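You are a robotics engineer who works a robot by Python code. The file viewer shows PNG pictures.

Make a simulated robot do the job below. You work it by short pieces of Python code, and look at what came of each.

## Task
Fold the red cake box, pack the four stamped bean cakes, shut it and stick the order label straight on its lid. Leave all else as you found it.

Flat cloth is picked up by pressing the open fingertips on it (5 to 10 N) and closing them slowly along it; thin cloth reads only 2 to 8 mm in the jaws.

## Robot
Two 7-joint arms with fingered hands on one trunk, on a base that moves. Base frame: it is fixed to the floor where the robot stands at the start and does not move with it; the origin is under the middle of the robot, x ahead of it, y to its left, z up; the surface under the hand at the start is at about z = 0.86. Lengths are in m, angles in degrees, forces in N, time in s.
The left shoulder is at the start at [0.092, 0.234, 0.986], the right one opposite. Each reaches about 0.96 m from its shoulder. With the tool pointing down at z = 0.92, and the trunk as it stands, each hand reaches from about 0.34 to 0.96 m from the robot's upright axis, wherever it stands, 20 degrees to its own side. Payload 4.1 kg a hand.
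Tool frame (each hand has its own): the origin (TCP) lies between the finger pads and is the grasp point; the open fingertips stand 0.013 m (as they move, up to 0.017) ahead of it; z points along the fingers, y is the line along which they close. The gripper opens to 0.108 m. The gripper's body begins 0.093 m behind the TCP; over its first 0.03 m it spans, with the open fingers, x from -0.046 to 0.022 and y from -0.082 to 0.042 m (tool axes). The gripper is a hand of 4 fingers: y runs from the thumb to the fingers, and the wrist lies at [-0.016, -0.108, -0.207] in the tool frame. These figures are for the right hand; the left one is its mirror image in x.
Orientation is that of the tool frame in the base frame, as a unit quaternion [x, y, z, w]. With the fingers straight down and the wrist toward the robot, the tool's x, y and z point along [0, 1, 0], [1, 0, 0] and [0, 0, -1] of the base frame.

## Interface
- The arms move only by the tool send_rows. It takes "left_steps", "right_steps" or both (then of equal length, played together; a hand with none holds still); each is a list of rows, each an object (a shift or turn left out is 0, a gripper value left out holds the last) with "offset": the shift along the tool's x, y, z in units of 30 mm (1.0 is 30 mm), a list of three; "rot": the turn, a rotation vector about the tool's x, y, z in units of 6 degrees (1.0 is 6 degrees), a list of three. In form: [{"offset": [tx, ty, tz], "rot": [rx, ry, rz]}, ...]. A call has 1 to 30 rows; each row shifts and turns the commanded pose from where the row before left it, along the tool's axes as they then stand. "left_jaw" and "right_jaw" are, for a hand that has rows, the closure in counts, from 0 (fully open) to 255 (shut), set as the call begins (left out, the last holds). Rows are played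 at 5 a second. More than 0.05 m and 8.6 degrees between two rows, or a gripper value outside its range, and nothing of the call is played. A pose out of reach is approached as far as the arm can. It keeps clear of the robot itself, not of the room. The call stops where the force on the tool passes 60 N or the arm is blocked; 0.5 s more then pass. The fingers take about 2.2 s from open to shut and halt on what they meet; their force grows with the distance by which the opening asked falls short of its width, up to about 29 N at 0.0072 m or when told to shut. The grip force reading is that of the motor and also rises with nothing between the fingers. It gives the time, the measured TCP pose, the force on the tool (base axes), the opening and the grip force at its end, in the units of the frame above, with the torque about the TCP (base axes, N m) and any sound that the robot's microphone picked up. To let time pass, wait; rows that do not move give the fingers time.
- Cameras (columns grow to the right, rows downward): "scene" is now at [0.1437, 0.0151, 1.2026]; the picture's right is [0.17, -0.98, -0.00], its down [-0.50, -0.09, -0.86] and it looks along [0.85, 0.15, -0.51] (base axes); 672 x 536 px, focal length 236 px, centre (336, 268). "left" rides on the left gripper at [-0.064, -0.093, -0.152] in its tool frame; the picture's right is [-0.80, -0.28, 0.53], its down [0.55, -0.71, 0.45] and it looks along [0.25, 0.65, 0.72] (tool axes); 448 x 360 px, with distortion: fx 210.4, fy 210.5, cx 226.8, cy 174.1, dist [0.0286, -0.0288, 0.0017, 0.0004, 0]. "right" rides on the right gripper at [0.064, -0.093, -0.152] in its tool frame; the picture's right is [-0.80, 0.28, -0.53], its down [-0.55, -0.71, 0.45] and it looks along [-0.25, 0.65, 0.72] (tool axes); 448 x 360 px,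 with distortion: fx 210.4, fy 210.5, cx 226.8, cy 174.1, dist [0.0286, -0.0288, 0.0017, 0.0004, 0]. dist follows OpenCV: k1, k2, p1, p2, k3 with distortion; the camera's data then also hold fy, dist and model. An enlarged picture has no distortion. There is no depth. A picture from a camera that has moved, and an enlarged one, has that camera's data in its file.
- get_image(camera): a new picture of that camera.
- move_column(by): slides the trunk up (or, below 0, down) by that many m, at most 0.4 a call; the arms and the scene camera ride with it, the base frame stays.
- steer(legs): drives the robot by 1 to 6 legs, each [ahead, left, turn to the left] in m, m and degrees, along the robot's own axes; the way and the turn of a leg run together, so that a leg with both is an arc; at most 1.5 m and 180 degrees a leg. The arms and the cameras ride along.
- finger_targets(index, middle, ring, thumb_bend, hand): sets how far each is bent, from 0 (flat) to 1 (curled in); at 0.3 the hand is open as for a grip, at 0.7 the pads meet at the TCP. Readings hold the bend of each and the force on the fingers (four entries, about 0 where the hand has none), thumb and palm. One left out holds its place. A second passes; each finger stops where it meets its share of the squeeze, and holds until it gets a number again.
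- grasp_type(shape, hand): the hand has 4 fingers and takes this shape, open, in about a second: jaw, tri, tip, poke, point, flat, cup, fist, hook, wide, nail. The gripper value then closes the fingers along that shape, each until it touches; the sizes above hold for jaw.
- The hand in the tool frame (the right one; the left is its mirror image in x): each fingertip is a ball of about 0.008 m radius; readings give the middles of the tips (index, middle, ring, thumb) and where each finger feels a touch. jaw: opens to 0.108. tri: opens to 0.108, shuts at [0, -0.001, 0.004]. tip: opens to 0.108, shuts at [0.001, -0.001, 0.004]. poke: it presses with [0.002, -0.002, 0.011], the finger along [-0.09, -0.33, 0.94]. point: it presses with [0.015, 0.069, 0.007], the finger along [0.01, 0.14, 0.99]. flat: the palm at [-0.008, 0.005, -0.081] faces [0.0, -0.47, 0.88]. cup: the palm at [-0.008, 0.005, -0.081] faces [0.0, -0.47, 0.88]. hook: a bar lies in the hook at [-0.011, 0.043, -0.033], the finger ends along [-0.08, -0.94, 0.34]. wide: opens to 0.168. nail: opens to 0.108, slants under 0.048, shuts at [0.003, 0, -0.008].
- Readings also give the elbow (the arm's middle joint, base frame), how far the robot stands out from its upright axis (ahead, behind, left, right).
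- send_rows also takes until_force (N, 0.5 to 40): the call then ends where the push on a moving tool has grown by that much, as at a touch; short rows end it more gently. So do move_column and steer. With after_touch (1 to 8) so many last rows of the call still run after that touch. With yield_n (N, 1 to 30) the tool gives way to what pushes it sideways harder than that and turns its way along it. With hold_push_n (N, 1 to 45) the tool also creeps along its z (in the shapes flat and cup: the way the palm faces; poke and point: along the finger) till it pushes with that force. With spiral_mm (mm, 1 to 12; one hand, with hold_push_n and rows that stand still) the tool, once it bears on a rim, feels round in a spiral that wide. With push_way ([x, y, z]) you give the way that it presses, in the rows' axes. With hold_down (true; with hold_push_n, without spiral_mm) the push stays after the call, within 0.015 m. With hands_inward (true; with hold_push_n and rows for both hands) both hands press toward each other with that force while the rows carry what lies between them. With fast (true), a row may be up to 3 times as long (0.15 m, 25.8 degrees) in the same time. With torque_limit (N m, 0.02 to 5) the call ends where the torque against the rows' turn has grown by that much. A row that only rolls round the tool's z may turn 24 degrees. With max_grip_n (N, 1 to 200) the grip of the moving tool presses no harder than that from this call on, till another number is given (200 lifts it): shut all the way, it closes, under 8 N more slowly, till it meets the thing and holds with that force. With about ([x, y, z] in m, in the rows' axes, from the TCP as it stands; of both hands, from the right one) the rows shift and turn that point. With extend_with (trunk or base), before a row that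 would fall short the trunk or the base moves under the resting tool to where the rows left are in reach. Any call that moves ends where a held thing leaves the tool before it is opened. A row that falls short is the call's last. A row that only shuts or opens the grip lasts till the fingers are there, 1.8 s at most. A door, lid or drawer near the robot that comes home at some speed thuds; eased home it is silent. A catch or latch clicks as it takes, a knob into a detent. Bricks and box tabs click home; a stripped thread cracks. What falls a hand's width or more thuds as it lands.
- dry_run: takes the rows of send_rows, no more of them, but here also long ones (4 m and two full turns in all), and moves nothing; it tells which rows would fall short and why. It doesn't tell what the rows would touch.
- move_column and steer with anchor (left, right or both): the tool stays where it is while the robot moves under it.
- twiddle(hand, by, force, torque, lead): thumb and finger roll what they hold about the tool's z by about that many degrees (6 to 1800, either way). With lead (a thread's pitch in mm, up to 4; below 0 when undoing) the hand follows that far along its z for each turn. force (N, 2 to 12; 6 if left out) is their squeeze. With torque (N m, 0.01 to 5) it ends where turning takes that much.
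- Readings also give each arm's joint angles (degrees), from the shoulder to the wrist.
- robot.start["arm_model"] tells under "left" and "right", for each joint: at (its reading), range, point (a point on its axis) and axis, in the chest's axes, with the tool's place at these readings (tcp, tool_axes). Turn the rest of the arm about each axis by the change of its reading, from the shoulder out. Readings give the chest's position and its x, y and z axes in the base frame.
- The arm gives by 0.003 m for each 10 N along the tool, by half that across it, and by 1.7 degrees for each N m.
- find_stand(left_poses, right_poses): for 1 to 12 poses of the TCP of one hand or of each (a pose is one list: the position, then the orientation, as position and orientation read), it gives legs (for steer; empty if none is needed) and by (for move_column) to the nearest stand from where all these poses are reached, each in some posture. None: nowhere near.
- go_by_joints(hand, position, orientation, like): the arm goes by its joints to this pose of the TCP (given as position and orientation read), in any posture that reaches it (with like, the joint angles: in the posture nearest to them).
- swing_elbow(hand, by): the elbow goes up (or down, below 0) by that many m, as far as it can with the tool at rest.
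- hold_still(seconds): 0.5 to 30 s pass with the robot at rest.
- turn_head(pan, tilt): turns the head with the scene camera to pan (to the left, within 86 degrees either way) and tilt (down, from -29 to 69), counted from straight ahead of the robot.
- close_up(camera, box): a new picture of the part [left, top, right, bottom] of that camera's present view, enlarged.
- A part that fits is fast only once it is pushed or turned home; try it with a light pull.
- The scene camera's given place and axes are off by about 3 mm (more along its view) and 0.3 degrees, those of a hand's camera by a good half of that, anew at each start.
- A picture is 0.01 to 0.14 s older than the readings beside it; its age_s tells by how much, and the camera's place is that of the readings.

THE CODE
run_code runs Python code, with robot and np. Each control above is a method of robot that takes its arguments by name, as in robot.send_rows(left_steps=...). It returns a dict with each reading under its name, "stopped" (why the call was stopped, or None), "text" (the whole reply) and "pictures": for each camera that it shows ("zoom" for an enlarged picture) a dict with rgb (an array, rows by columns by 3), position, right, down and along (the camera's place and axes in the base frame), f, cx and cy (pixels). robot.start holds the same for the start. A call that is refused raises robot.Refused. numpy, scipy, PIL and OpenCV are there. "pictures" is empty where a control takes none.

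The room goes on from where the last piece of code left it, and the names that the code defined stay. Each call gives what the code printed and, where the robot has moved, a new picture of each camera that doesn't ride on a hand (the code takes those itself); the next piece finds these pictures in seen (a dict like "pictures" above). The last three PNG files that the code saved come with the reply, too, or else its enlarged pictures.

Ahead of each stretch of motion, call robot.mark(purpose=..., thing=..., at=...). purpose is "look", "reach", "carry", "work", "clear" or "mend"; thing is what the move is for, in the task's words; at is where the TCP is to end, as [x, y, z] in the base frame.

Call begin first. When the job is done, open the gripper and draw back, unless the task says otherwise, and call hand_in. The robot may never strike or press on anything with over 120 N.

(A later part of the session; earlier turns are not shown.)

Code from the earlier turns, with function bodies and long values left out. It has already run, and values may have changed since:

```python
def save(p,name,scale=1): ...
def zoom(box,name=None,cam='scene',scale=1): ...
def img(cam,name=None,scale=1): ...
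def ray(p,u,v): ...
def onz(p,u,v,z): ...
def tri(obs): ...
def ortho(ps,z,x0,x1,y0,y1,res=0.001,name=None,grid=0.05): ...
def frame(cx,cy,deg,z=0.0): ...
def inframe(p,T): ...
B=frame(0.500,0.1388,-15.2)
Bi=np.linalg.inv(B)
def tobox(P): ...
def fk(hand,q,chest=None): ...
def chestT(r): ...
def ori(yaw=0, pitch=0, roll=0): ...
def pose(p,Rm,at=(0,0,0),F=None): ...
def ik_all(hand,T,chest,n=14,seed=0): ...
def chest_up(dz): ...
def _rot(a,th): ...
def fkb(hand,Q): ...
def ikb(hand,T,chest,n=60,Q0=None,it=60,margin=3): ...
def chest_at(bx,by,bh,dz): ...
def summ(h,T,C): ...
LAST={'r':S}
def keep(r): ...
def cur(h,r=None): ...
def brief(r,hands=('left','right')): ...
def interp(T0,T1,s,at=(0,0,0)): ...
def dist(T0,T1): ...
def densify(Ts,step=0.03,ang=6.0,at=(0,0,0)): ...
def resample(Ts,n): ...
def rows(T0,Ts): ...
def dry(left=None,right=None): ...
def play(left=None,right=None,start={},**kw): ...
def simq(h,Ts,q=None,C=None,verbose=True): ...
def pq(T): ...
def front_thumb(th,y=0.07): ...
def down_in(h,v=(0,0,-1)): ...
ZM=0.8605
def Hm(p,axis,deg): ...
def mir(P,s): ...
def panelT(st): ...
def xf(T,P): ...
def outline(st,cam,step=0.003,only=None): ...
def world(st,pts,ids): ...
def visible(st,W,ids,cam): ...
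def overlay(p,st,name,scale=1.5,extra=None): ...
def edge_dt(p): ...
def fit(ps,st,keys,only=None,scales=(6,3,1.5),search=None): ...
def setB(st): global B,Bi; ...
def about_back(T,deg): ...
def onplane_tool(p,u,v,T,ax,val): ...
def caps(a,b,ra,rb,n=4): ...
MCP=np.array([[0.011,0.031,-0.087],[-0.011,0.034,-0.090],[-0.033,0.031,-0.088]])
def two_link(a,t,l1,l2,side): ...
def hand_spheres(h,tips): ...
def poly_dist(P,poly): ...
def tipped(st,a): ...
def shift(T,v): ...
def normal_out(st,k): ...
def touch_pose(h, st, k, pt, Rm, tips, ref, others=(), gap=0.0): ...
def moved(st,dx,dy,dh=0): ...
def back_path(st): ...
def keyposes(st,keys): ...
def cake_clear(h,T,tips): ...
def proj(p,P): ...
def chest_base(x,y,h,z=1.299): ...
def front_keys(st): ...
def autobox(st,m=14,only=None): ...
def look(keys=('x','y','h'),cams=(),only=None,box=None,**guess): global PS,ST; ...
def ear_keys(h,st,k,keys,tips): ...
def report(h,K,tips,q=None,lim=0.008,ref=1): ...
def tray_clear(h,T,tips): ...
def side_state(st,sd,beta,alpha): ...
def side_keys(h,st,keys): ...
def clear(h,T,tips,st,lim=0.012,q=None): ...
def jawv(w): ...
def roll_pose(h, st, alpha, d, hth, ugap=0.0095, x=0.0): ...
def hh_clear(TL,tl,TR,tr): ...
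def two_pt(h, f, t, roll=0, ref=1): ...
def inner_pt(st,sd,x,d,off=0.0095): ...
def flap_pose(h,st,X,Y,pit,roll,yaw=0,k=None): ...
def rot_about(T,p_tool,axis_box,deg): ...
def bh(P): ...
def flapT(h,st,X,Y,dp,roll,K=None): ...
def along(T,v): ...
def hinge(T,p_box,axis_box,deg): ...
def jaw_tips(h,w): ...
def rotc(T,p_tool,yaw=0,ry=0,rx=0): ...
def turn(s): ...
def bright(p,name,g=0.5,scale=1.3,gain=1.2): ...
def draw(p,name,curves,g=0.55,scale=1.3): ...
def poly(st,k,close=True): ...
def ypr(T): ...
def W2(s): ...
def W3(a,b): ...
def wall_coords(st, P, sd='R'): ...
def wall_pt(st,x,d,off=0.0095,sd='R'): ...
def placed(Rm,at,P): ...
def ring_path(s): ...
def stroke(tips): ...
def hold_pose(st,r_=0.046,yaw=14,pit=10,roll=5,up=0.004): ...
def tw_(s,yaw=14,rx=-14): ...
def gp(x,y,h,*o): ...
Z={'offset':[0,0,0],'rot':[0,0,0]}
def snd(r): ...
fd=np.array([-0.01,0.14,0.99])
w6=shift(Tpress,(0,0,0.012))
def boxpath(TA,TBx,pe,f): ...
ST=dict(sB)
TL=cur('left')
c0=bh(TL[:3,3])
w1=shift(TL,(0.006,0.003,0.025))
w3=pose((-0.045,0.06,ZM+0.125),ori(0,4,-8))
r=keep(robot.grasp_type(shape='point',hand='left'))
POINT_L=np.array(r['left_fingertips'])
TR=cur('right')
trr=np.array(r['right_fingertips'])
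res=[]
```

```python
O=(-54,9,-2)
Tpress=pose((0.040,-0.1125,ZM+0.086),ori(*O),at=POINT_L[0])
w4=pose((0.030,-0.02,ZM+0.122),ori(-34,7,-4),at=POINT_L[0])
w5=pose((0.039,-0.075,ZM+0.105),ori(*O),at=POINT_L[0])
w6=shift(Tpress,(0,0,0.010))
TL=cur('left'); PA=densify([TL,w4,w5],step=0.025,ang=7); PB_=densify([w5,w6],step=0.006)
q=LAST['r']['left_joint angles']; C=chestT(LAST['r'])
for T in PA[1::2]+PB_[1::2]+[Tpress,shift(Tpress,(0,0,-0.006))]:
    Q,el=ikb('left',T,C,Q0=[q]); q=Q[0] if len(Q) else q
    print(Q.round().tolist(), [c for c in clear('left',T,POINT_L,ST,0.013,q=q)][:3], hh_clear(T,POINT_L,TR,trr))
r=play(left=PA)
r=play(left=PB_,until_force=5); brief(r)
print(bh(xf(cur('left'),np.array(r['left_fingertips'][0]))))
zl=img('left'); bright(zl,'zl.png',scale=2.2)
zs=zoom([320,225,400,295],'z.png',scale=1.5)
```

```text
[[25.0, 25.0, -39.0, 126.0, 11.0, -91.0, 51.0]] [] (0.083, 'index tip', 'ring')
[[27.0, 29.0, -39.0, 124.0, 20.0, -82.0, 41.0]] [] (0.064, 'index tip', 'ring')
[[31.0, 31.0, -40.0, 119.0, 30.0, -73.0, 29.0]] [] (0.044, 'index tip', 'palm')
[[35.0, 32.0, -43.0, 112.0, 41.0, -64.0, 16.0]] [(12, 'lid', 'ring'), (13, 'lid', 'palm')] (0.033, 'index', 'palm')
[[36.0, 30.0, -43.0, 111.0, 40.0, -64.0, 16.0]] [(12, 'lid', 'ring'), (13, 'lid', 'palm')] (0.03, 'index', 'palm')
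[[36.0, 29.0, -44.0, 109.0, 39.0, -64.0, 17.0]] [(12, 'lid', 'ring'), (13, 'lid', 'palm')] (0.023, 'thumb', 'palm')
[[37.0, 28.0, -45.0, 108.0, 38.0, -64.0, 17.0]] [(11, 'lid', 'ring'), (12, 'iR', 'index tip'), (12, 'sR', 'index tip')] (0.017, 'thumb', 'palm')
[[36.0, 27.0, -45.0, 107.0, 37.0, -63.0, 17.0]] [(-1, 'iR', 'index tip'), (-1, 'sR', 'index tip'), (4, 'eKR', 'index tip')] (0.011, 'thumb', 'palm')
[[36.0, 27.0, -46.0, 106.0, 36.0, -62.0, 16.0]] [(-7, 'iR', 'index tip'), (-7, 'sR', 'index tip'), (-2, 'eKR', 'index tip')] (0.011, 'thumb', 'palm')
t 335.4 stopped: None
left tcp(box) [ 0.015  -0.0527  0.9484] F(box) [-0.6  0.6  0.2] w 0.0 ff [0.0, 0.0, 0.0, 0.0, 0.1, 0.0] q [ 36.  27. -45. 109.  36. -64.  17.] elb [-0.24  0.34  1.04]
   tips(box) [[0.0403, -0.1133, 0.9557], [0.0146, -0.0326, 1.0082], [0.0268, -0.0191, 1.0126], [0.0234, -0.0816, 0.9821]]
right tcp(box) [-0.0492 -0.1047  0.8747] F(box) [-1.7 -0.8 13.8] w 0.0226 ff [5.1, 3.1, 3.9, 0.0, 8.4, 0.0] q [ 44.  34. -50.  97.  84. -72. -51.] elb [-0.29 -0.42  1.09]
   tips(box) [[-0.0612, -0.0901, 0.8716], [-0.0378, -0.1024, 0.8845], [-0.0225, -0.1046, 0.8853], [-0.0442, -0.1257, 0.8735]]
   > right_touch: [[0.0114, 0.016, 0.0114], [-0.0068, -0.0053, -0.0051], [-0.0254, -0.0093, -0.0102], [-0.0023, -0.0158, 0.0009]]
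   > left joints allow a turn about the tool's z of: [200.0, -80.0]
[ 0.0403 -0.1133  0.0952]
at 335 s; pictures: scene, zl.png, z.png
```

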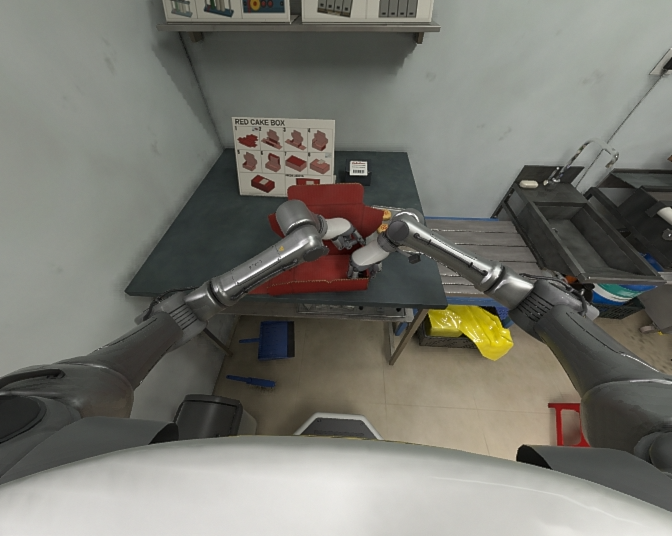

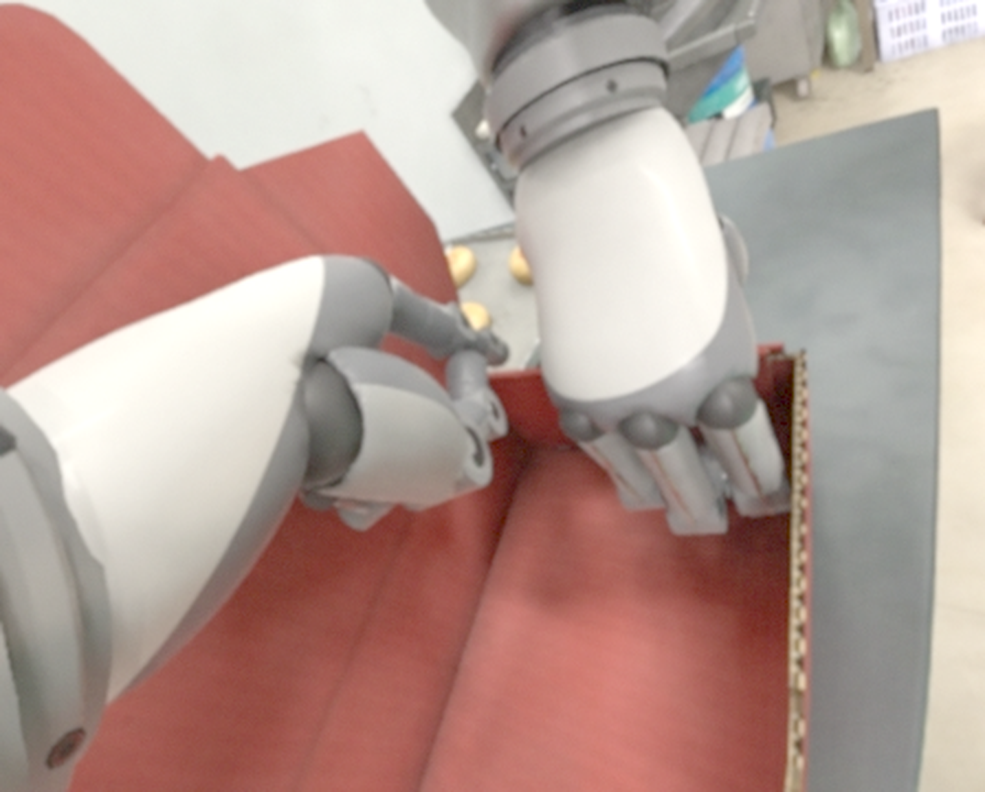

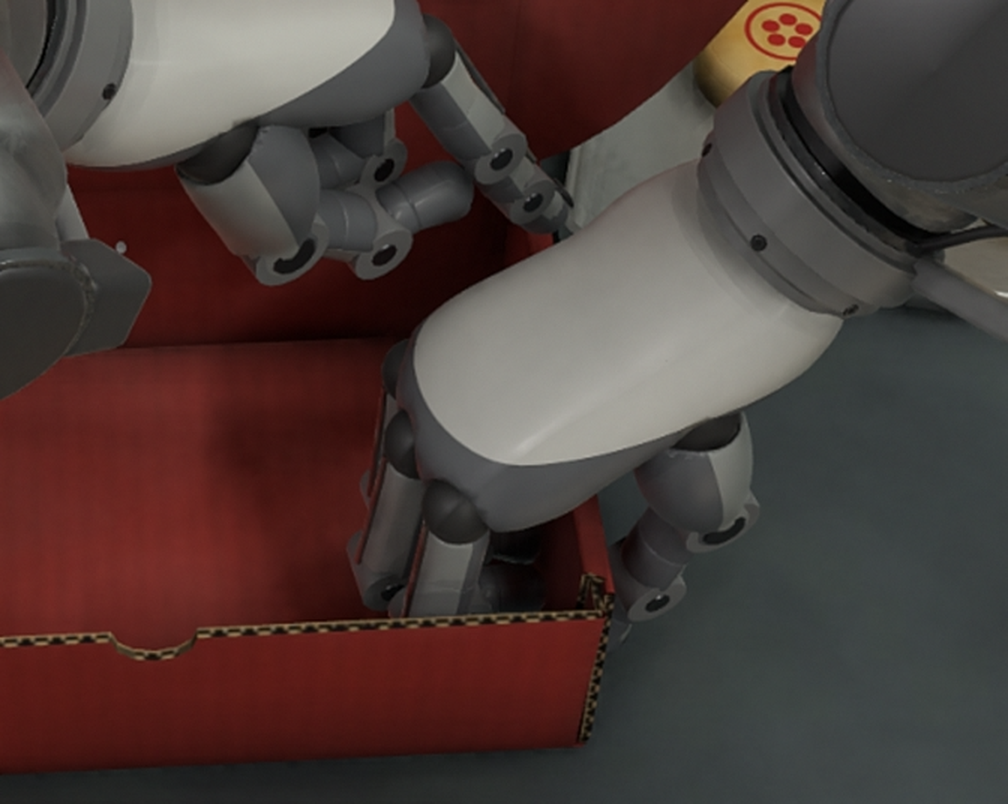

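```python
TL=cur('left'); T1=shift(TL,(0,0.001,-0.009)); T2=shift(T1,(0,0,-0.018))
robot.mark(purpose='work',thing='red cake box: press the right wall top down until the tabs click',at=T2[:3,3].tolist())
r=play(left=densify([TL,T1],step=0.004)+densify([T1,T2],step=0.002),until_force=18); brief(r); print(snd(r))
print(r['text'][-500:])
zs=zoom([320,225,400,295],'z.png',scale=1.5)
```

```text
t 338.3 stopped: None
left tcp(box) [ 0.0138 -0.0529  0.9268] F(box) [-0.3 -1.   8.1] w 0.0 ff [7.7, 0.0, 0.0, 0.0, 0.0, 0.0] q [ 34.  26. -45. 106.  36. -60.  15.] elb [-0.25  0.34  1.02]
   tips(box) [[0.043, -0.1184, 0.942], [0.013, -0.0319, 0.9863], [0.0252, -0.0183, 0.9906], [0.0219, -0.0813, 0.961]]
right tcp(box) [-0.0494 -0.1047  0.8746] F(box) [ 1.6 -0.4 14. ] w 0.0226 ff [7.2, 2.8, 3.7, 0.1, 8.3, 0.1] q [ 44.  34. -50.  97.  83. -72. -52.] elb [-0.29 -0.42  1.09]
   tips(box) [[-0.0612, -0.0919, 0.8718], [-0.038, -0.1023, 0.8845], [-0.0227, -0.1046, 0.8852], [-0.0444, -0.1256, 0.8734]]
   > left_touch: [[-0.0139, 0.0688, 0.0024], -, -, -]
   > right_touch: [[0.0121, 0.0158, 0.012], [-0.0077, -0.0064, -0.0052], [-0.0265, -0.01, -0.0096], [-0.0014, -0.0152, 0.0006]]
   > left joints allow a turn about the tool's z of: [180.0, -70.0]
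[]
1, -0.0096], [-0.0014, -0.0152, 0.0006]]
right_joint angles: [44.0, 33.6, -49.9, 96.7, 83.4, -72.1, -51.5]
right_elbow: [0.1207, -0.4447, 1.0903]
left joints allow a turn about the tool's z of: [180.0, -70.0]
trunk travel left (down, up): [-0.807, 0.133]
robot x, y, heading: [-0.1478, 0.0112, -12.2]
stands out: [0.678, 0.289, 0.44, 0.474]
chest position: [-0.1467, 0.0153, 1.3006]
chest axes: [[0.9783, -0.2072, -0.0021], [0.2072, 0.9783, 0.0002], [0.002, -0.0006, 1.0]]
head pan, tilt: [3.1, 52.0]
at 338 s; pictures: scene, z.png
```

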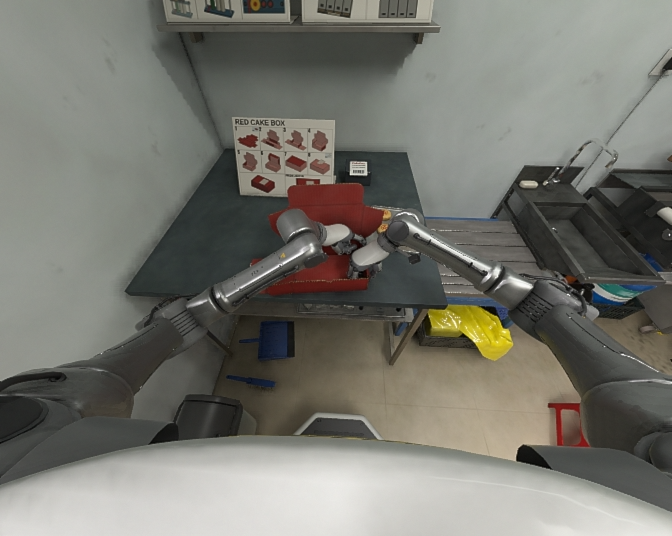

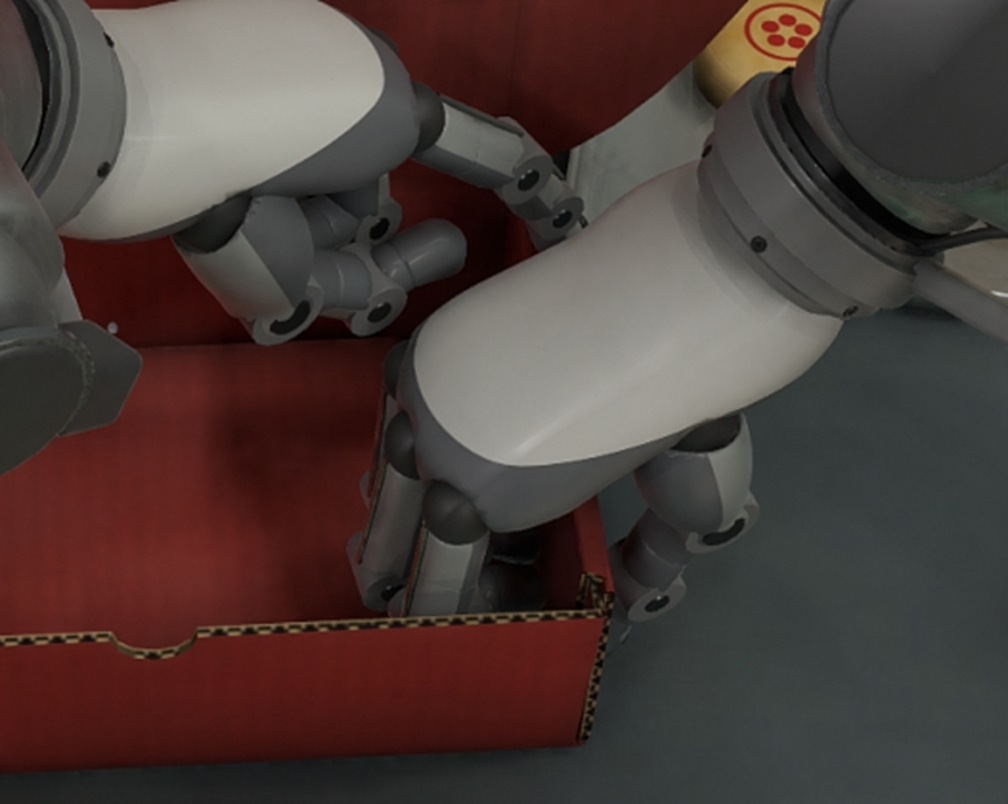

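```python
r=LAST['r']; TL=cur('left'); tl=np.array(r['left_fingertips'])
print(tl, r['left_bend'], ypr(TL))
print('touch',bh(xf(TL,np.array(r['left_touch'][0]))),'tip',bh(xf(TL,tl[0])), 'MCP', bh(xf(TL,np.array(MCP[0])*[-1,1,1])), MCP)
TR=cur('right'); trr=np.array(r['right_fingertips'])
for o in ((-54,9,-2),(-54,0,-2),(-54,-5,0),(-48,0,0),(-60,0,2),(-54,0,4),(-48,-5,0),(-54,-8,4)):
  for x in (0.036,0.042):
    T=pose((x,-0.109,ZM+0.078),ori(*o),at=POINT_L[0])
    print(o,x,hh_clear(T,POINT_L,TR,trr),[c for c in clear('left',T,POINT_L,ST,0.013) if 'index' not in c[2]][:2], (bh(xf(T,POINT_L[0]))-bh(xf(T,np.array(MCP[0])*[-1,1,1]))).round(3))
zl=zoom([170,110,290,210],'zl.png',cam='left'); bright(zl,'zl.png',scale=2)
```

```text
[[-0.0149  0.0717 -0.0021]
 [ 0.0094 -0.0068 -0.062 ]
 [ 0.027  -0.0098 -0.0676]
 [-0.0112  0.0333 -0.0284]] [0.25, 1.0, 1.0, 0.97] [-54.4  10.1  -2.1]
touch [ 0.0425 -0.1162  0.0765] tip [ 0.043  -0.1184  0.0815] MCP [ 0.0165 -0.0698  0.1577] [[ 0.011  0.031 -0.087]
 [-0.011  0.034 -0.09 ]
 [-0.033  0.031 -0.088]]
(-54, 9, -2) 0.036 (0.01, 'thumb', 'palm') [] [ 0.022 -0.042 -0.084]
(-54, 9, -2) 0.042 (0.015, 'thumb', 'palm') [] [ 0.022 -0.042 -0.084]
(-54, 0, -2) 0.036 (0.011, 'thumb', 'palm') [] [ 0.014 -0.031 -0.09 ]
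(-54, 0, -2) 0.042 (0.016, 'thumb', 'palm') [(2, 'lid', 'palm'), (2, 'lid', 'ring')] [ 0.014 -0.031 -0.09 ]
(-54, -5, 0) 0.036 (0.011, 'thumb', 'palm') [(5, 'lid', 'palm')] [ 0.011 -0.023 -0.093]
(-54, -5, 0) 0.042 (0.016, 'thumb', 'palm') [(-1, 'lid', 'palm'), (-1, 'lid', 'ring')] [ 0.012 -0.023 -0.093]
(-48, 0, 0) 0.036 (0.004, 'thumb', 'palm') [] [ 0.019 -0.027 -0.09 ]
(-48, 0, 0) 0.042 (0.008, 'thumb', 'palm') [] [ 0.019 -0.027 -0.09 ]
(-60, 0, 2) 0.036 (0.014, 'thumb', 'palm') [] [ 0.016 -0.029 -0.091]
(-60, 0, 2) 0.042 (0.019, 'thumb', 'palm') [(1, 'lid', 'palm'), (1, 'lid', 'ring')] [ 0.016 -0.029 -0.091]
(-54, 0, 4) 0.036 (0.007, 'thumb', 'palm') [] [ 0.021 -0.026 -0.091]
(-54, 0, 4) 0.042 (0.012, 'thumb', 'palm') [] [ 0.021 -0.026 -0.091]
(-48, -5, 0) 0.036 (0.005, 'thumb', 'palm') [] [ 0.014 -0.022 -0.093]
(-48, -5, 0) 0.042 (0.01, 'thumb', 'palm') [(5, 'lid', 'palm')] [ 0.014 -0.022 -0.093]
(-54, -8, 4) 0.036 (0.009, 'thumb', 'palm') [] [ 0.014 -0.015 -0.094]
(-54, -8, 4) 0.042 (0.014, 'thumb', 'palm') [(2, 'lid', 'palm')] [ 0.014 -0.015 -0.094]
at 338 s; pictures: zl.png
```

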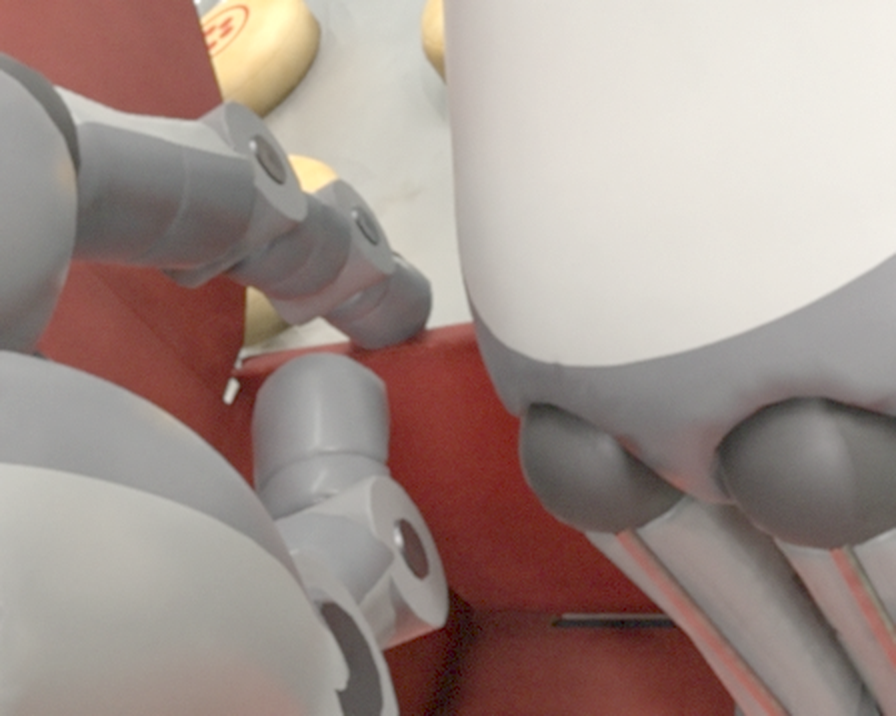

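```python
O=(-57,-1,3)
Tp2=pose((0.036,-0.1095,ZM+0.085),ori(*O),at=POINT_L[0])
u1=shift(T2,(0,0.002,0.021)); u2=shift(Tp2,(0,0,0.005)); u3=shift(Tp2,(0,0.002,-0.022))
r=play(left=densify([T2,u1],step=0.007)+densify([u1,u2],step=0.004,ang=4)+[u2],start={'left':T2}); print(bh(xf(cur('left'),np.array(r['left_fingertips'][0]))))
r=play(left=densify([u2,u3],step=0.002),start={'left':u2},until_force=18); brief(r); print(snd(r))
TL=cur('left'); print([bh(xf(TL,np.array(t))) for t in r['left_touch'] if not isinstance(t,str) and t is not None])
zs=zoom([320,225,400,295],'z.png',scale=1.5)
zl=zoom([170,110,290,210],'zl.png',cam='left'); bright(zl,'zl.png',scale=2)
```

```text
[ 0.0385 -0.1125  0.0927]
t 343.7 stopped: None
left tcp(box) [ 0.0137 -0.0465  0.9371] F(box) [-2.  -0.9 16.2] w 0.0 ff [14.5, 0.0, 0.1, 0.0, 0.0, 0.0] q [ 41.  27. -48. 106.  38. -70.  15.] elb [-0.22  0.33  1.06]
   tips(box) [[0.0391, -0.1168, 0.941], [0.0147, -0.0362, 0.9993], [0.0276, -0.0241, 1.0057], [0.0209, -0.0808, 0.9657]]
right tcp(box) [-0.0493 -0.1046  0.8745] F(box) [ 1.2 -1.2 15.2] w 0.0226 ff [8.8, 2.3, 3.3, 0.0, 8.2, 0.0] q [ 44.  34. -50.  96.  84. -72. -52.] elb [-0.29 -0.42  1.09]
   tips(box) [[-0.0609, -0.0908, 0.8723], [-0.0379, -0.1024, 0.8843], [-0.0226, -0.1046, 0.8851], [-0.0444, -0.1256, 0.8733]]
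   > left_touch: [[-0.0149, 0.0706, 0.0017], -, -, -]
   > right_touch: [[0.012, 0.0158, 0.0125], [-0.0082, -0.0067, -0.0055], [-0.0259, -0.0087, -0.0099], [-0.0021, -0.0151, 0.0004]]
   > left joints allow a turn about the tool's z of: [170.0, -60.0]
[]
[array([ 0.0395, -0.1139,  0.0757])]
at 344 s; pictures: scene, z.png, zl.png
```

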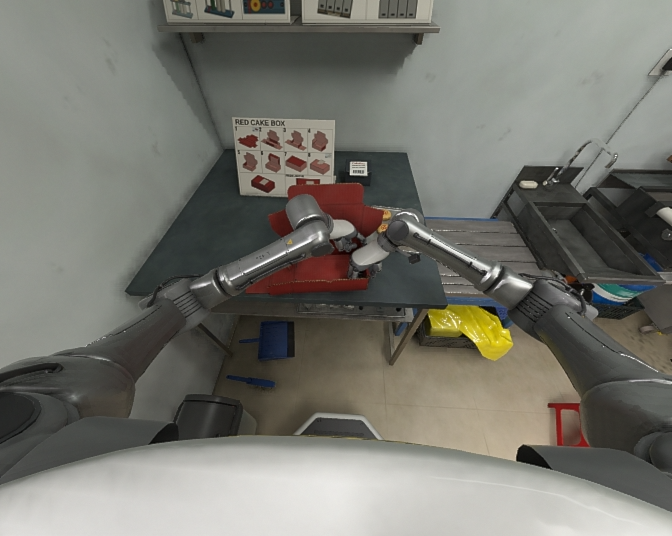

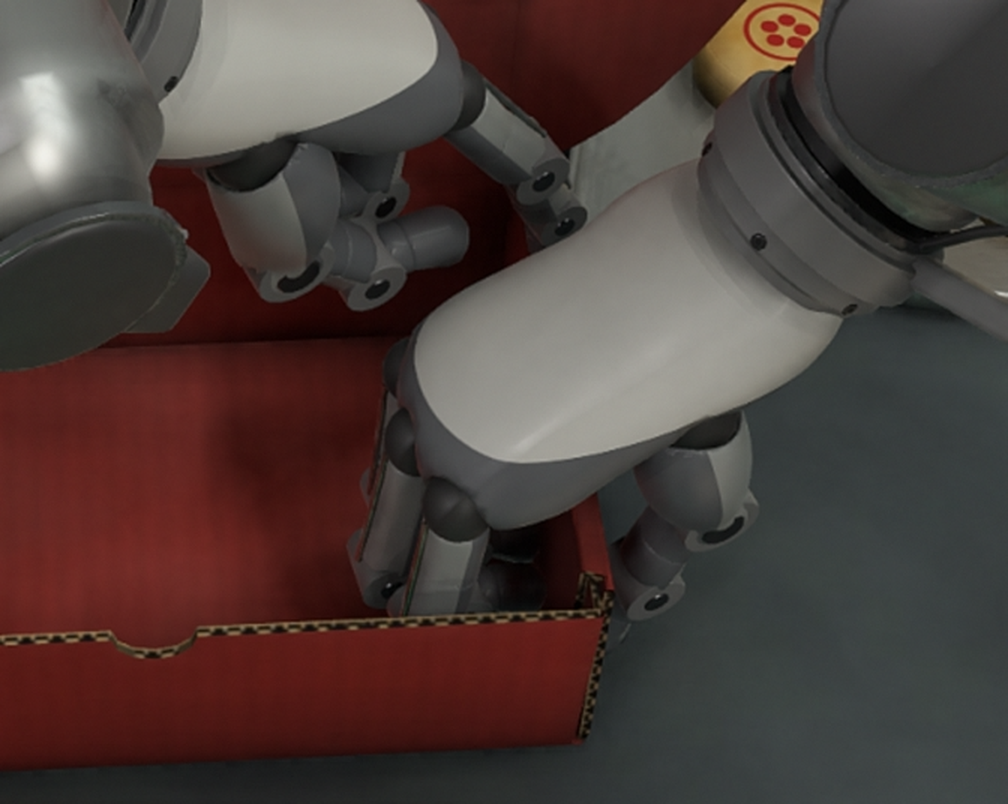

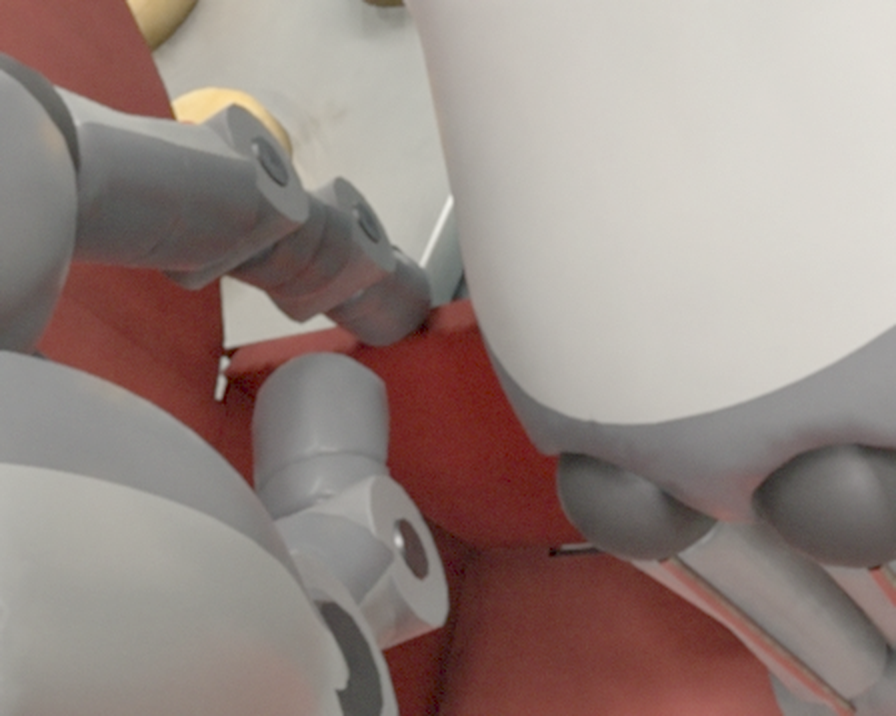

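```python
zl=zoom([222,170,262,202],cam='left'); bright(zl,'zl.png',scale=2.4,g=0.45,gain=1.4)
zs=zoom([360,274,376,287]); bright(zs,'z.png',scale=1.5)
zr=img('right'); 
p=proj(zr,xf(B,np.array([[-0.076,-0.115,ZM+0.074],[0.076,-0.115,ZM+0.074]]))); print(p)
zr=zoom([p[0][0]-25,p[0][1]-20,p[0][0]+25,p[0][1]+20],cam='right'); bright(zr,'zr.png',scale=2.2)
print(bh(np.array(zl['position'])), bh(np.array(zs['position'])), bh(np.array(zr['position'])))
```

```text
[[235.5802 173.0297]
 [387.7189 313.1412]]
[-0.099  -0.0037  0.2251] [-0.4817  0.002   0.6433] [-0.0982 -0.2088  0.1637]
at 344 s; pictures: zl.png, z.png, zr.png
```

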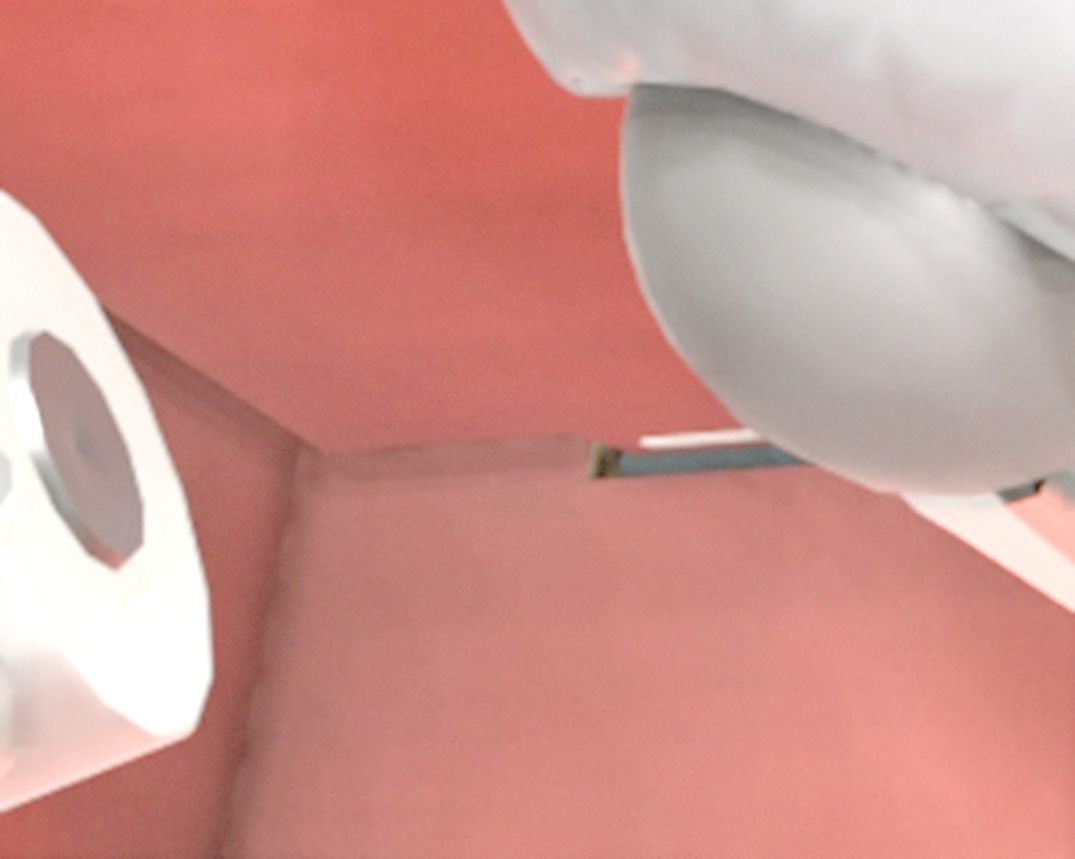

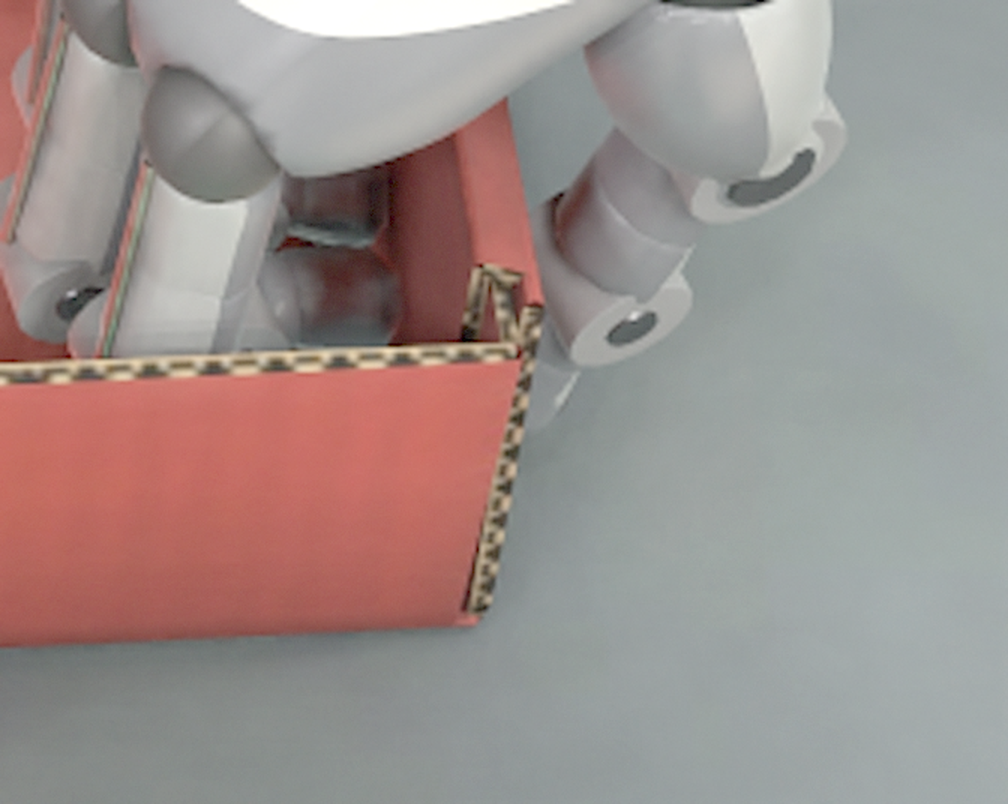

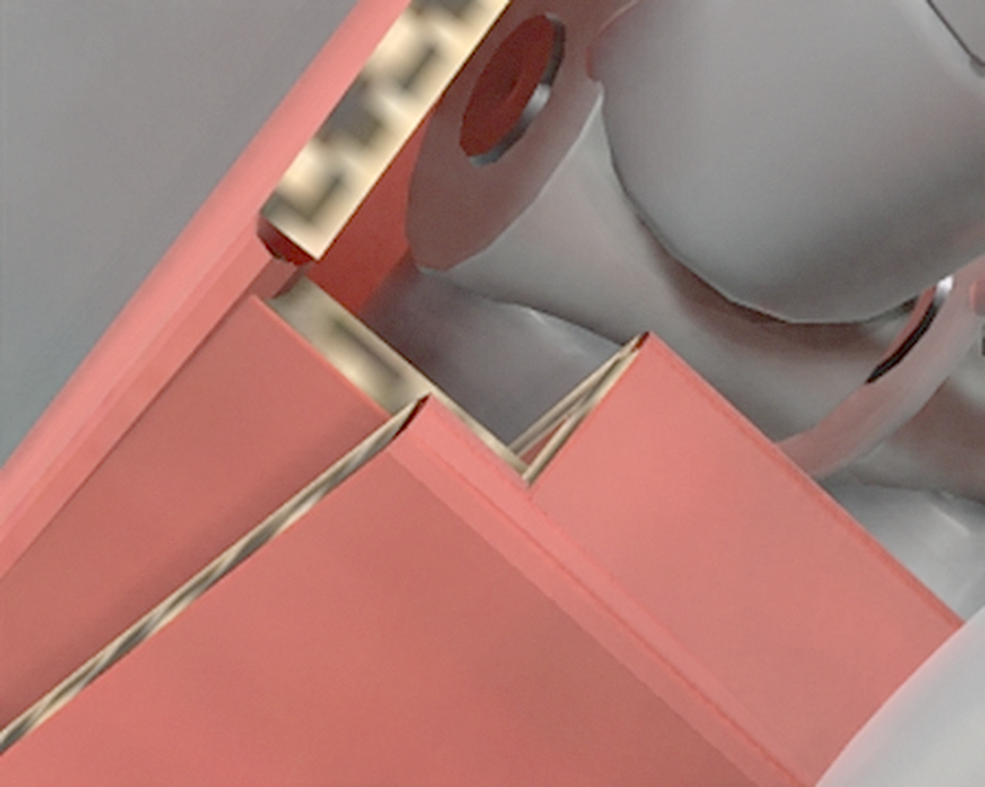

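```python
u4=shift(u3,(0,0.003,0.024))
r=play(left=densify([u3,u4],step=0.008)+[u4],start={'left':u3})
tp=bh(xf(cur('left'),np.array(r['left_fingertips'][0]))); print(tp, r['left_finger forces'])
u5=shift(u4,(0,-0.1090-tp[1],0)); u6=shift(u5,(0,0,0.086-tp[2])); u7=shift(u6,(0,0.003,-0.030))
r=play(left=[u5,u5]+densify([u5,u6,u7],step=0.002),start={'left':u4},until_force=28); brief(r); print(snd(r))
TL=cur('left'); print([bh(xf(TL,np.array(t))) for t in r['left_touch'] if not isinstance(t,str) and t is not None])
zr=img('right'); p=proj(zr,xf(B,np.array([[-0.076,-0.115,ZM+0.074]])))
zr=zoom([p[0][0]-25,p[0][1]-20,p[0][0]+25,p[0][1]+20],cam='right'); bright(zr,'zr.png',scale=2.2)
zl=zoom([170,110,290,210],'zl.png',cam='left'); bright(zl,'zl.png',scale=2)
```

```text
[ 0.0377 -0.1061  0.0908] [0.0, 0.0, 0.0, 0.1, 0.0, 0.0]
t 349.8 stopped: stopped in row 21 (left hand): the force on the tool changed by as much as was asked; the commanded pose now lies on the row's line, as far along as the tool got
left tcp(box) [ 0.0161 -0.0455  0.94  ] F(box) [ 0.2 -0.1  6.3] w 0.1038 ff [7.2, 0.0, 0.1, 0.0, 0.0, 0.0] q [ 39.  28. -47. 107.  38. -68.  14.] elb [-0.23  0.34  1.05]
   tips(box) [[0.038, -0.1058, 0.9428], [0.0156, -0.0322, 1.0017], [0.0283, -0.0199, 1.0078], [0.0225, -0.0784, 0.9703]]
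right tcp(box) [-0.0495 -0.1046  0.8731] F(box) [ 0.9 -0.1 12.8] w 0.0227 ff [9.1, 2.5, 2.8, 0.0, 7.3, 0.0] q [ 44.  34. -50.  96.  84. -72. -52.] elb [-0.29 -0.42  1.09]
   tips(box) [[-0.0601, -0.0915, 0.87], [-0.038, -0.1023, 0.8829], [-0.0224, -0.1033, 0.8839], [-0.0445, -0.1255, 0.8718]]
   > left_touch: [[-0.0138, 0.0691, 0.0069], -, -, -]
   > right_touch: [[0.0121, 0.0155, 0.0127], [-0.0084, -0.0064, -0.0055], [-0.0258, -0.0096, -0.0098], [-0.0019, -0.0151, 0.0014]]
   > left joints allow a turn about the tool's z of: [170.0, -70.0]
   > stopped in row 21 (left hand): the force on the tool changed by as much as was asked; the commanded pose now lies on the row's line, as far along as the tool got
[]
[array([ 0.0423, -0.1112,  0.0771])]
at 350 s; pictures: scene, zr.png, zl.png
```

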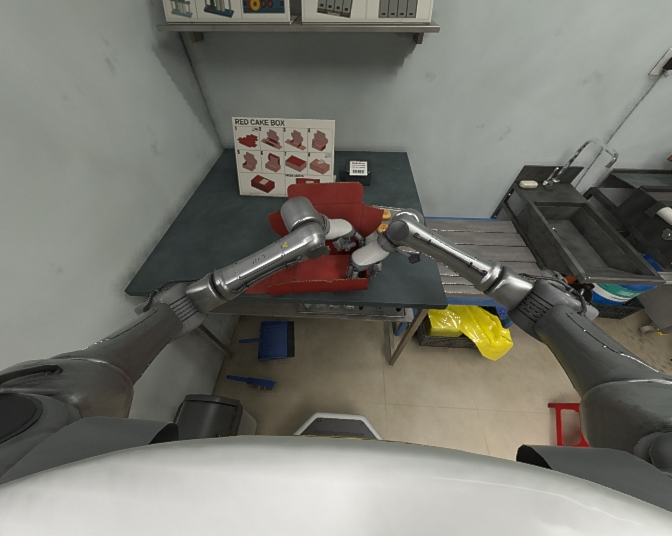

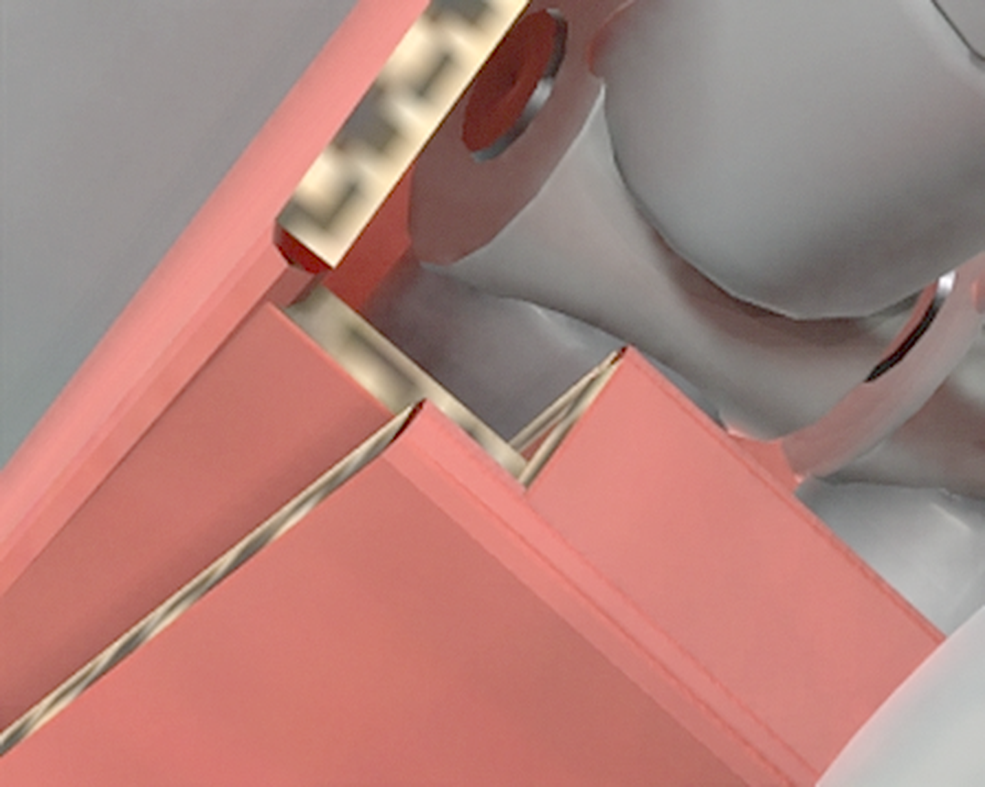

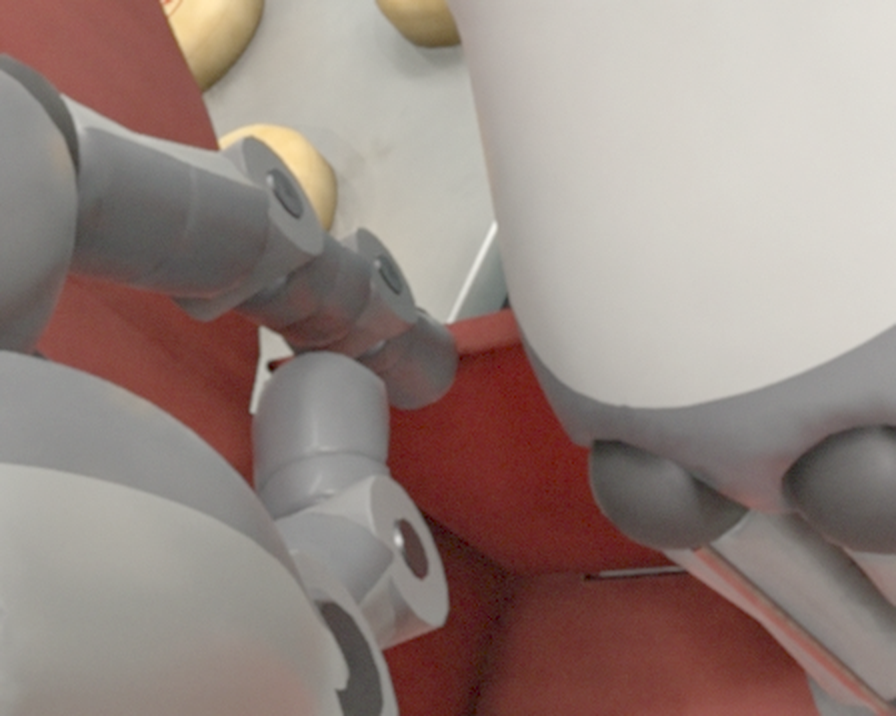

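```python
TL=cur('left'); T1=shift(TL,(0,-0.002,-0.008)); T2=shift(T1,(0,0,-0.024))
r=play(left=densify([TL,T1],step=0.002)+densify([T1,T2],step=0.0015),until_force=34); brief(r); print(snd(r))
TL=cur('left'); print([bh(xf(TL,np.array(t))) for t in r['left_touch'] if not isinstance(t,str) and t is not None])
zr=img('right'); p=proj(zr,xf(B,np.array([[-0.076,-0.115,ZM+0.074]])))
zr=zoom([p[0][0]-25,p[0][1]-20,p[0][0]+25,p[0][1]+20],cam='right'); bright(zr,'zr.png',scale=2.2)
zl=img('left'); p=proj(zl,xf(B,np.array([[0.055,-0.112,ZM]])))
zl=zoom([p[0][0]-20,p[0][1]-16,p[0][0]+20,p[0][1]+16],cam='left'); bright(zl,'zl.png',scale=2.4,g=0.45,gain=1.4)
```

```text
t 354.5 stopped: None
left tcp(box) [ 0.0149 -0.0486  0.9261] F(box) [-8.3  6.4 36.1] w 0.0 ff [42.4, 0.0, 0.0, 0.1, 0.1, 0.0] q [ 36.  27. -47. 106.  36. -60.  12.] elb [-0.24  0.34  1.03]
   tips(box) [[0.0399, -0.1198, 0.9401], [0.0124, -0.0307, 0.9865], [0.0252, -0.0182, 0.9922], [0.0195, -0.0792, 0.959]]
right tcp(box) [-0.0511 -0.1039  0.8782] F(box) [ 2.7 -4.  15.8] w 0.0245 ff [20.9, 0.3, 0.0, 0.0, 9.4, 0.0] q [ 44.  34. -49.  96.  84. -72. -52.] elb [-0.29 -0.42  1.09]
   tips(box) [[-0.0613, -0.0927, 0.8764], [-0.0401, -0.1064, 0.8883], [-0.0233, -0.1066, 0.8903], [-0.0452, -0.1277, 0.8763]]
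   > left_touch: [[-0.0172, 0.0804, 0.0006], -, -, -]
   > right_touch: [[0.004, 0.0139, 0.0108], -, -, [-0.0033, -0.0186, 0.0011]]
   > left joints allow a turn about the tool's z of: [160.0, -70.0]
   > heard: click, click
['heard: click, click']
[array([ 0.0421, -0.1254,  0.0771])]
at 355 s; pictures: scene, zr.png, zl.png
```

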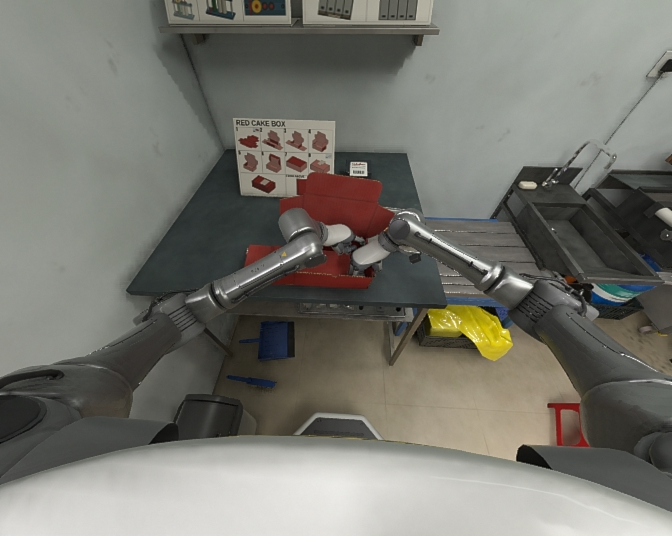

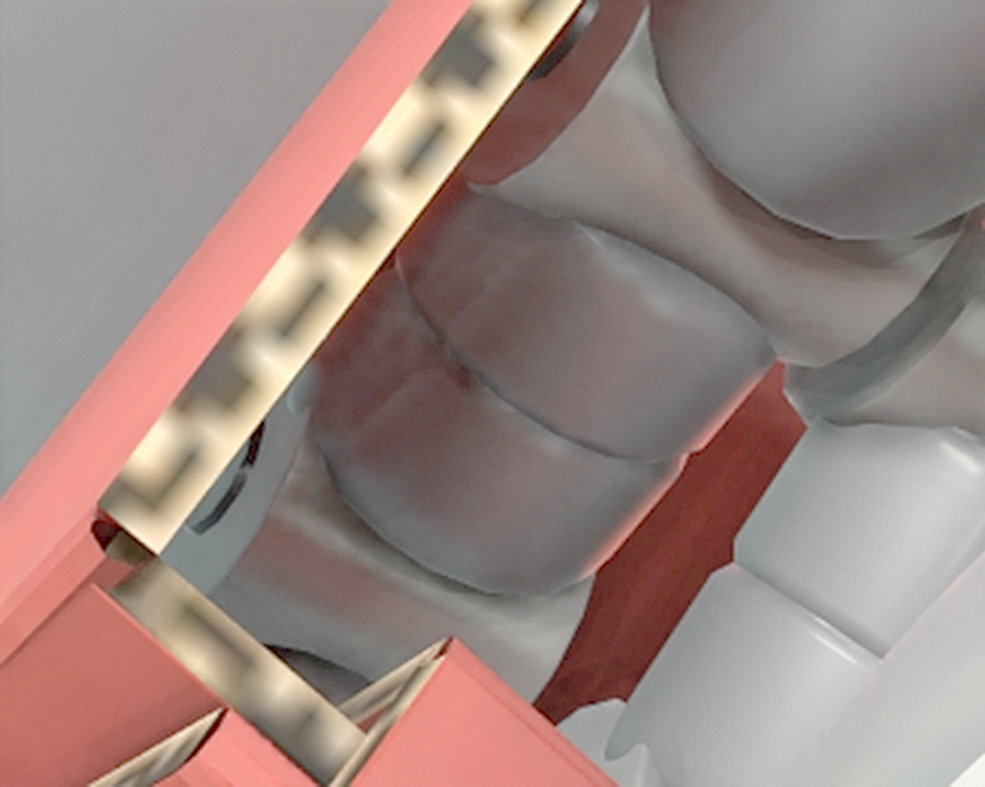

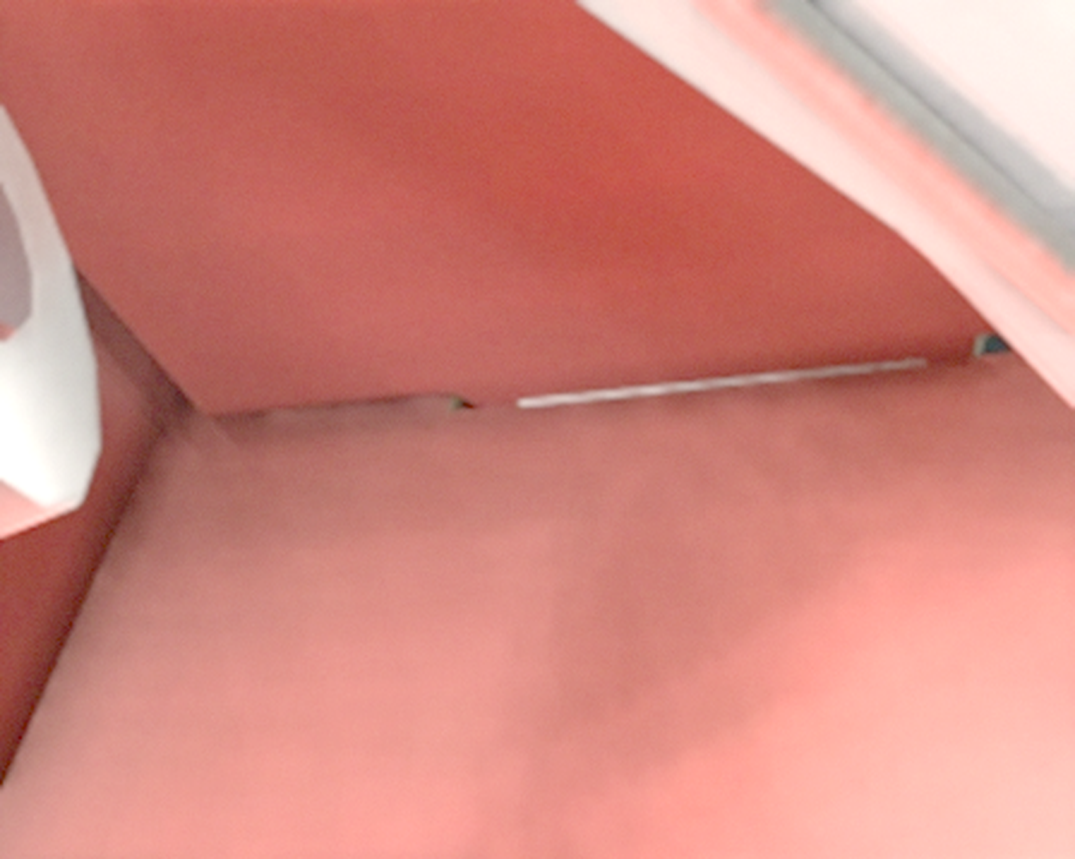

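```python
u8=shift(T2,(0,0.008,0.030)); u9=shift(u8,(0,0.012,0.018))
robot.mark(purpose='clear',thing='red cake box: right side wall',at=u9[:3,3].tolist())
r=play(left=densify([T2,u8],step=0.004)+densify([u8,u9],step=0.008)+[u9],start={'left':T2}); brief(r); print(snd(r))
ST.update(sR=88,iR=92,oR=90,F=88,K=88,lid=5)
look(keys=('x','y','h','F','K','lid'),cams=('left','right'))
zl=img('left'); p=proj(zl,xf(B,np.array([[0.055,-0.112,ZM]])))
zl=zoom([p[0][0]-20,p[0][1]-16,p[0][0]+20,p[0][1]+16],cam='left'); bright(zl,'zl.png',scale=2.4,g=0.45,gain=1.4)
```

```text
t 357.5 stopped: None
left tcp(box) [ 0.0156 -0.0268  0.9537] F(box) [-0.9 -0.1  0.4] w 0.0 ff [0.0, 0.0, 0.0, 0.1, 0.1, 0.0] q [ 40.  30. -46. 110.  40. -70.  14.] elb [-0.23  0.35  1.06]
   tips(box) [[0.039, -0.0914, 0.9566], [0.0159, -0.0149, 1.0156], [0.0287, -0.0027, 1.0218], [0.0224, -0.0604, 0.9832]]
right tcp(box) [-0.0502 -0.1031  0.8747] F(box) [-1.7  0.5 14.5] w 0.0233 ff [6.6, 4.3, 3.4, 0.0, 7.8, 0.0] q [ 44.  34. -50.  97.  83. -72. -51.] elb [-0.29 -0.42  1.09]
   tips(box) [[-0.0616, -0.0905, 0.8717], [-0.0399, -0.1027, 0.8834], [-0.0222, -0.1033, 0.886], [-0.0451, -0.1241, 0.8718]]
   > right_touch: [[0.0119, 0.0153, 0.0119], [-0.0058, -0.0061, -0.0029], [-0.0238, -0.0114, -0.0086], [-0.0035, -0.0164, 0.0024]]
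   > left joints allow a turn about the tool's z of: [190.0, -80.0]
[]
fit {'x': 0.4563, 'y': -0.0577, 'h': -6.0, 'F': 85.9, 'K': 84.7, 'lid': 7.1} inl 0.64
at 358 s; pictures: scene, b.png, c.png, zl.png
```

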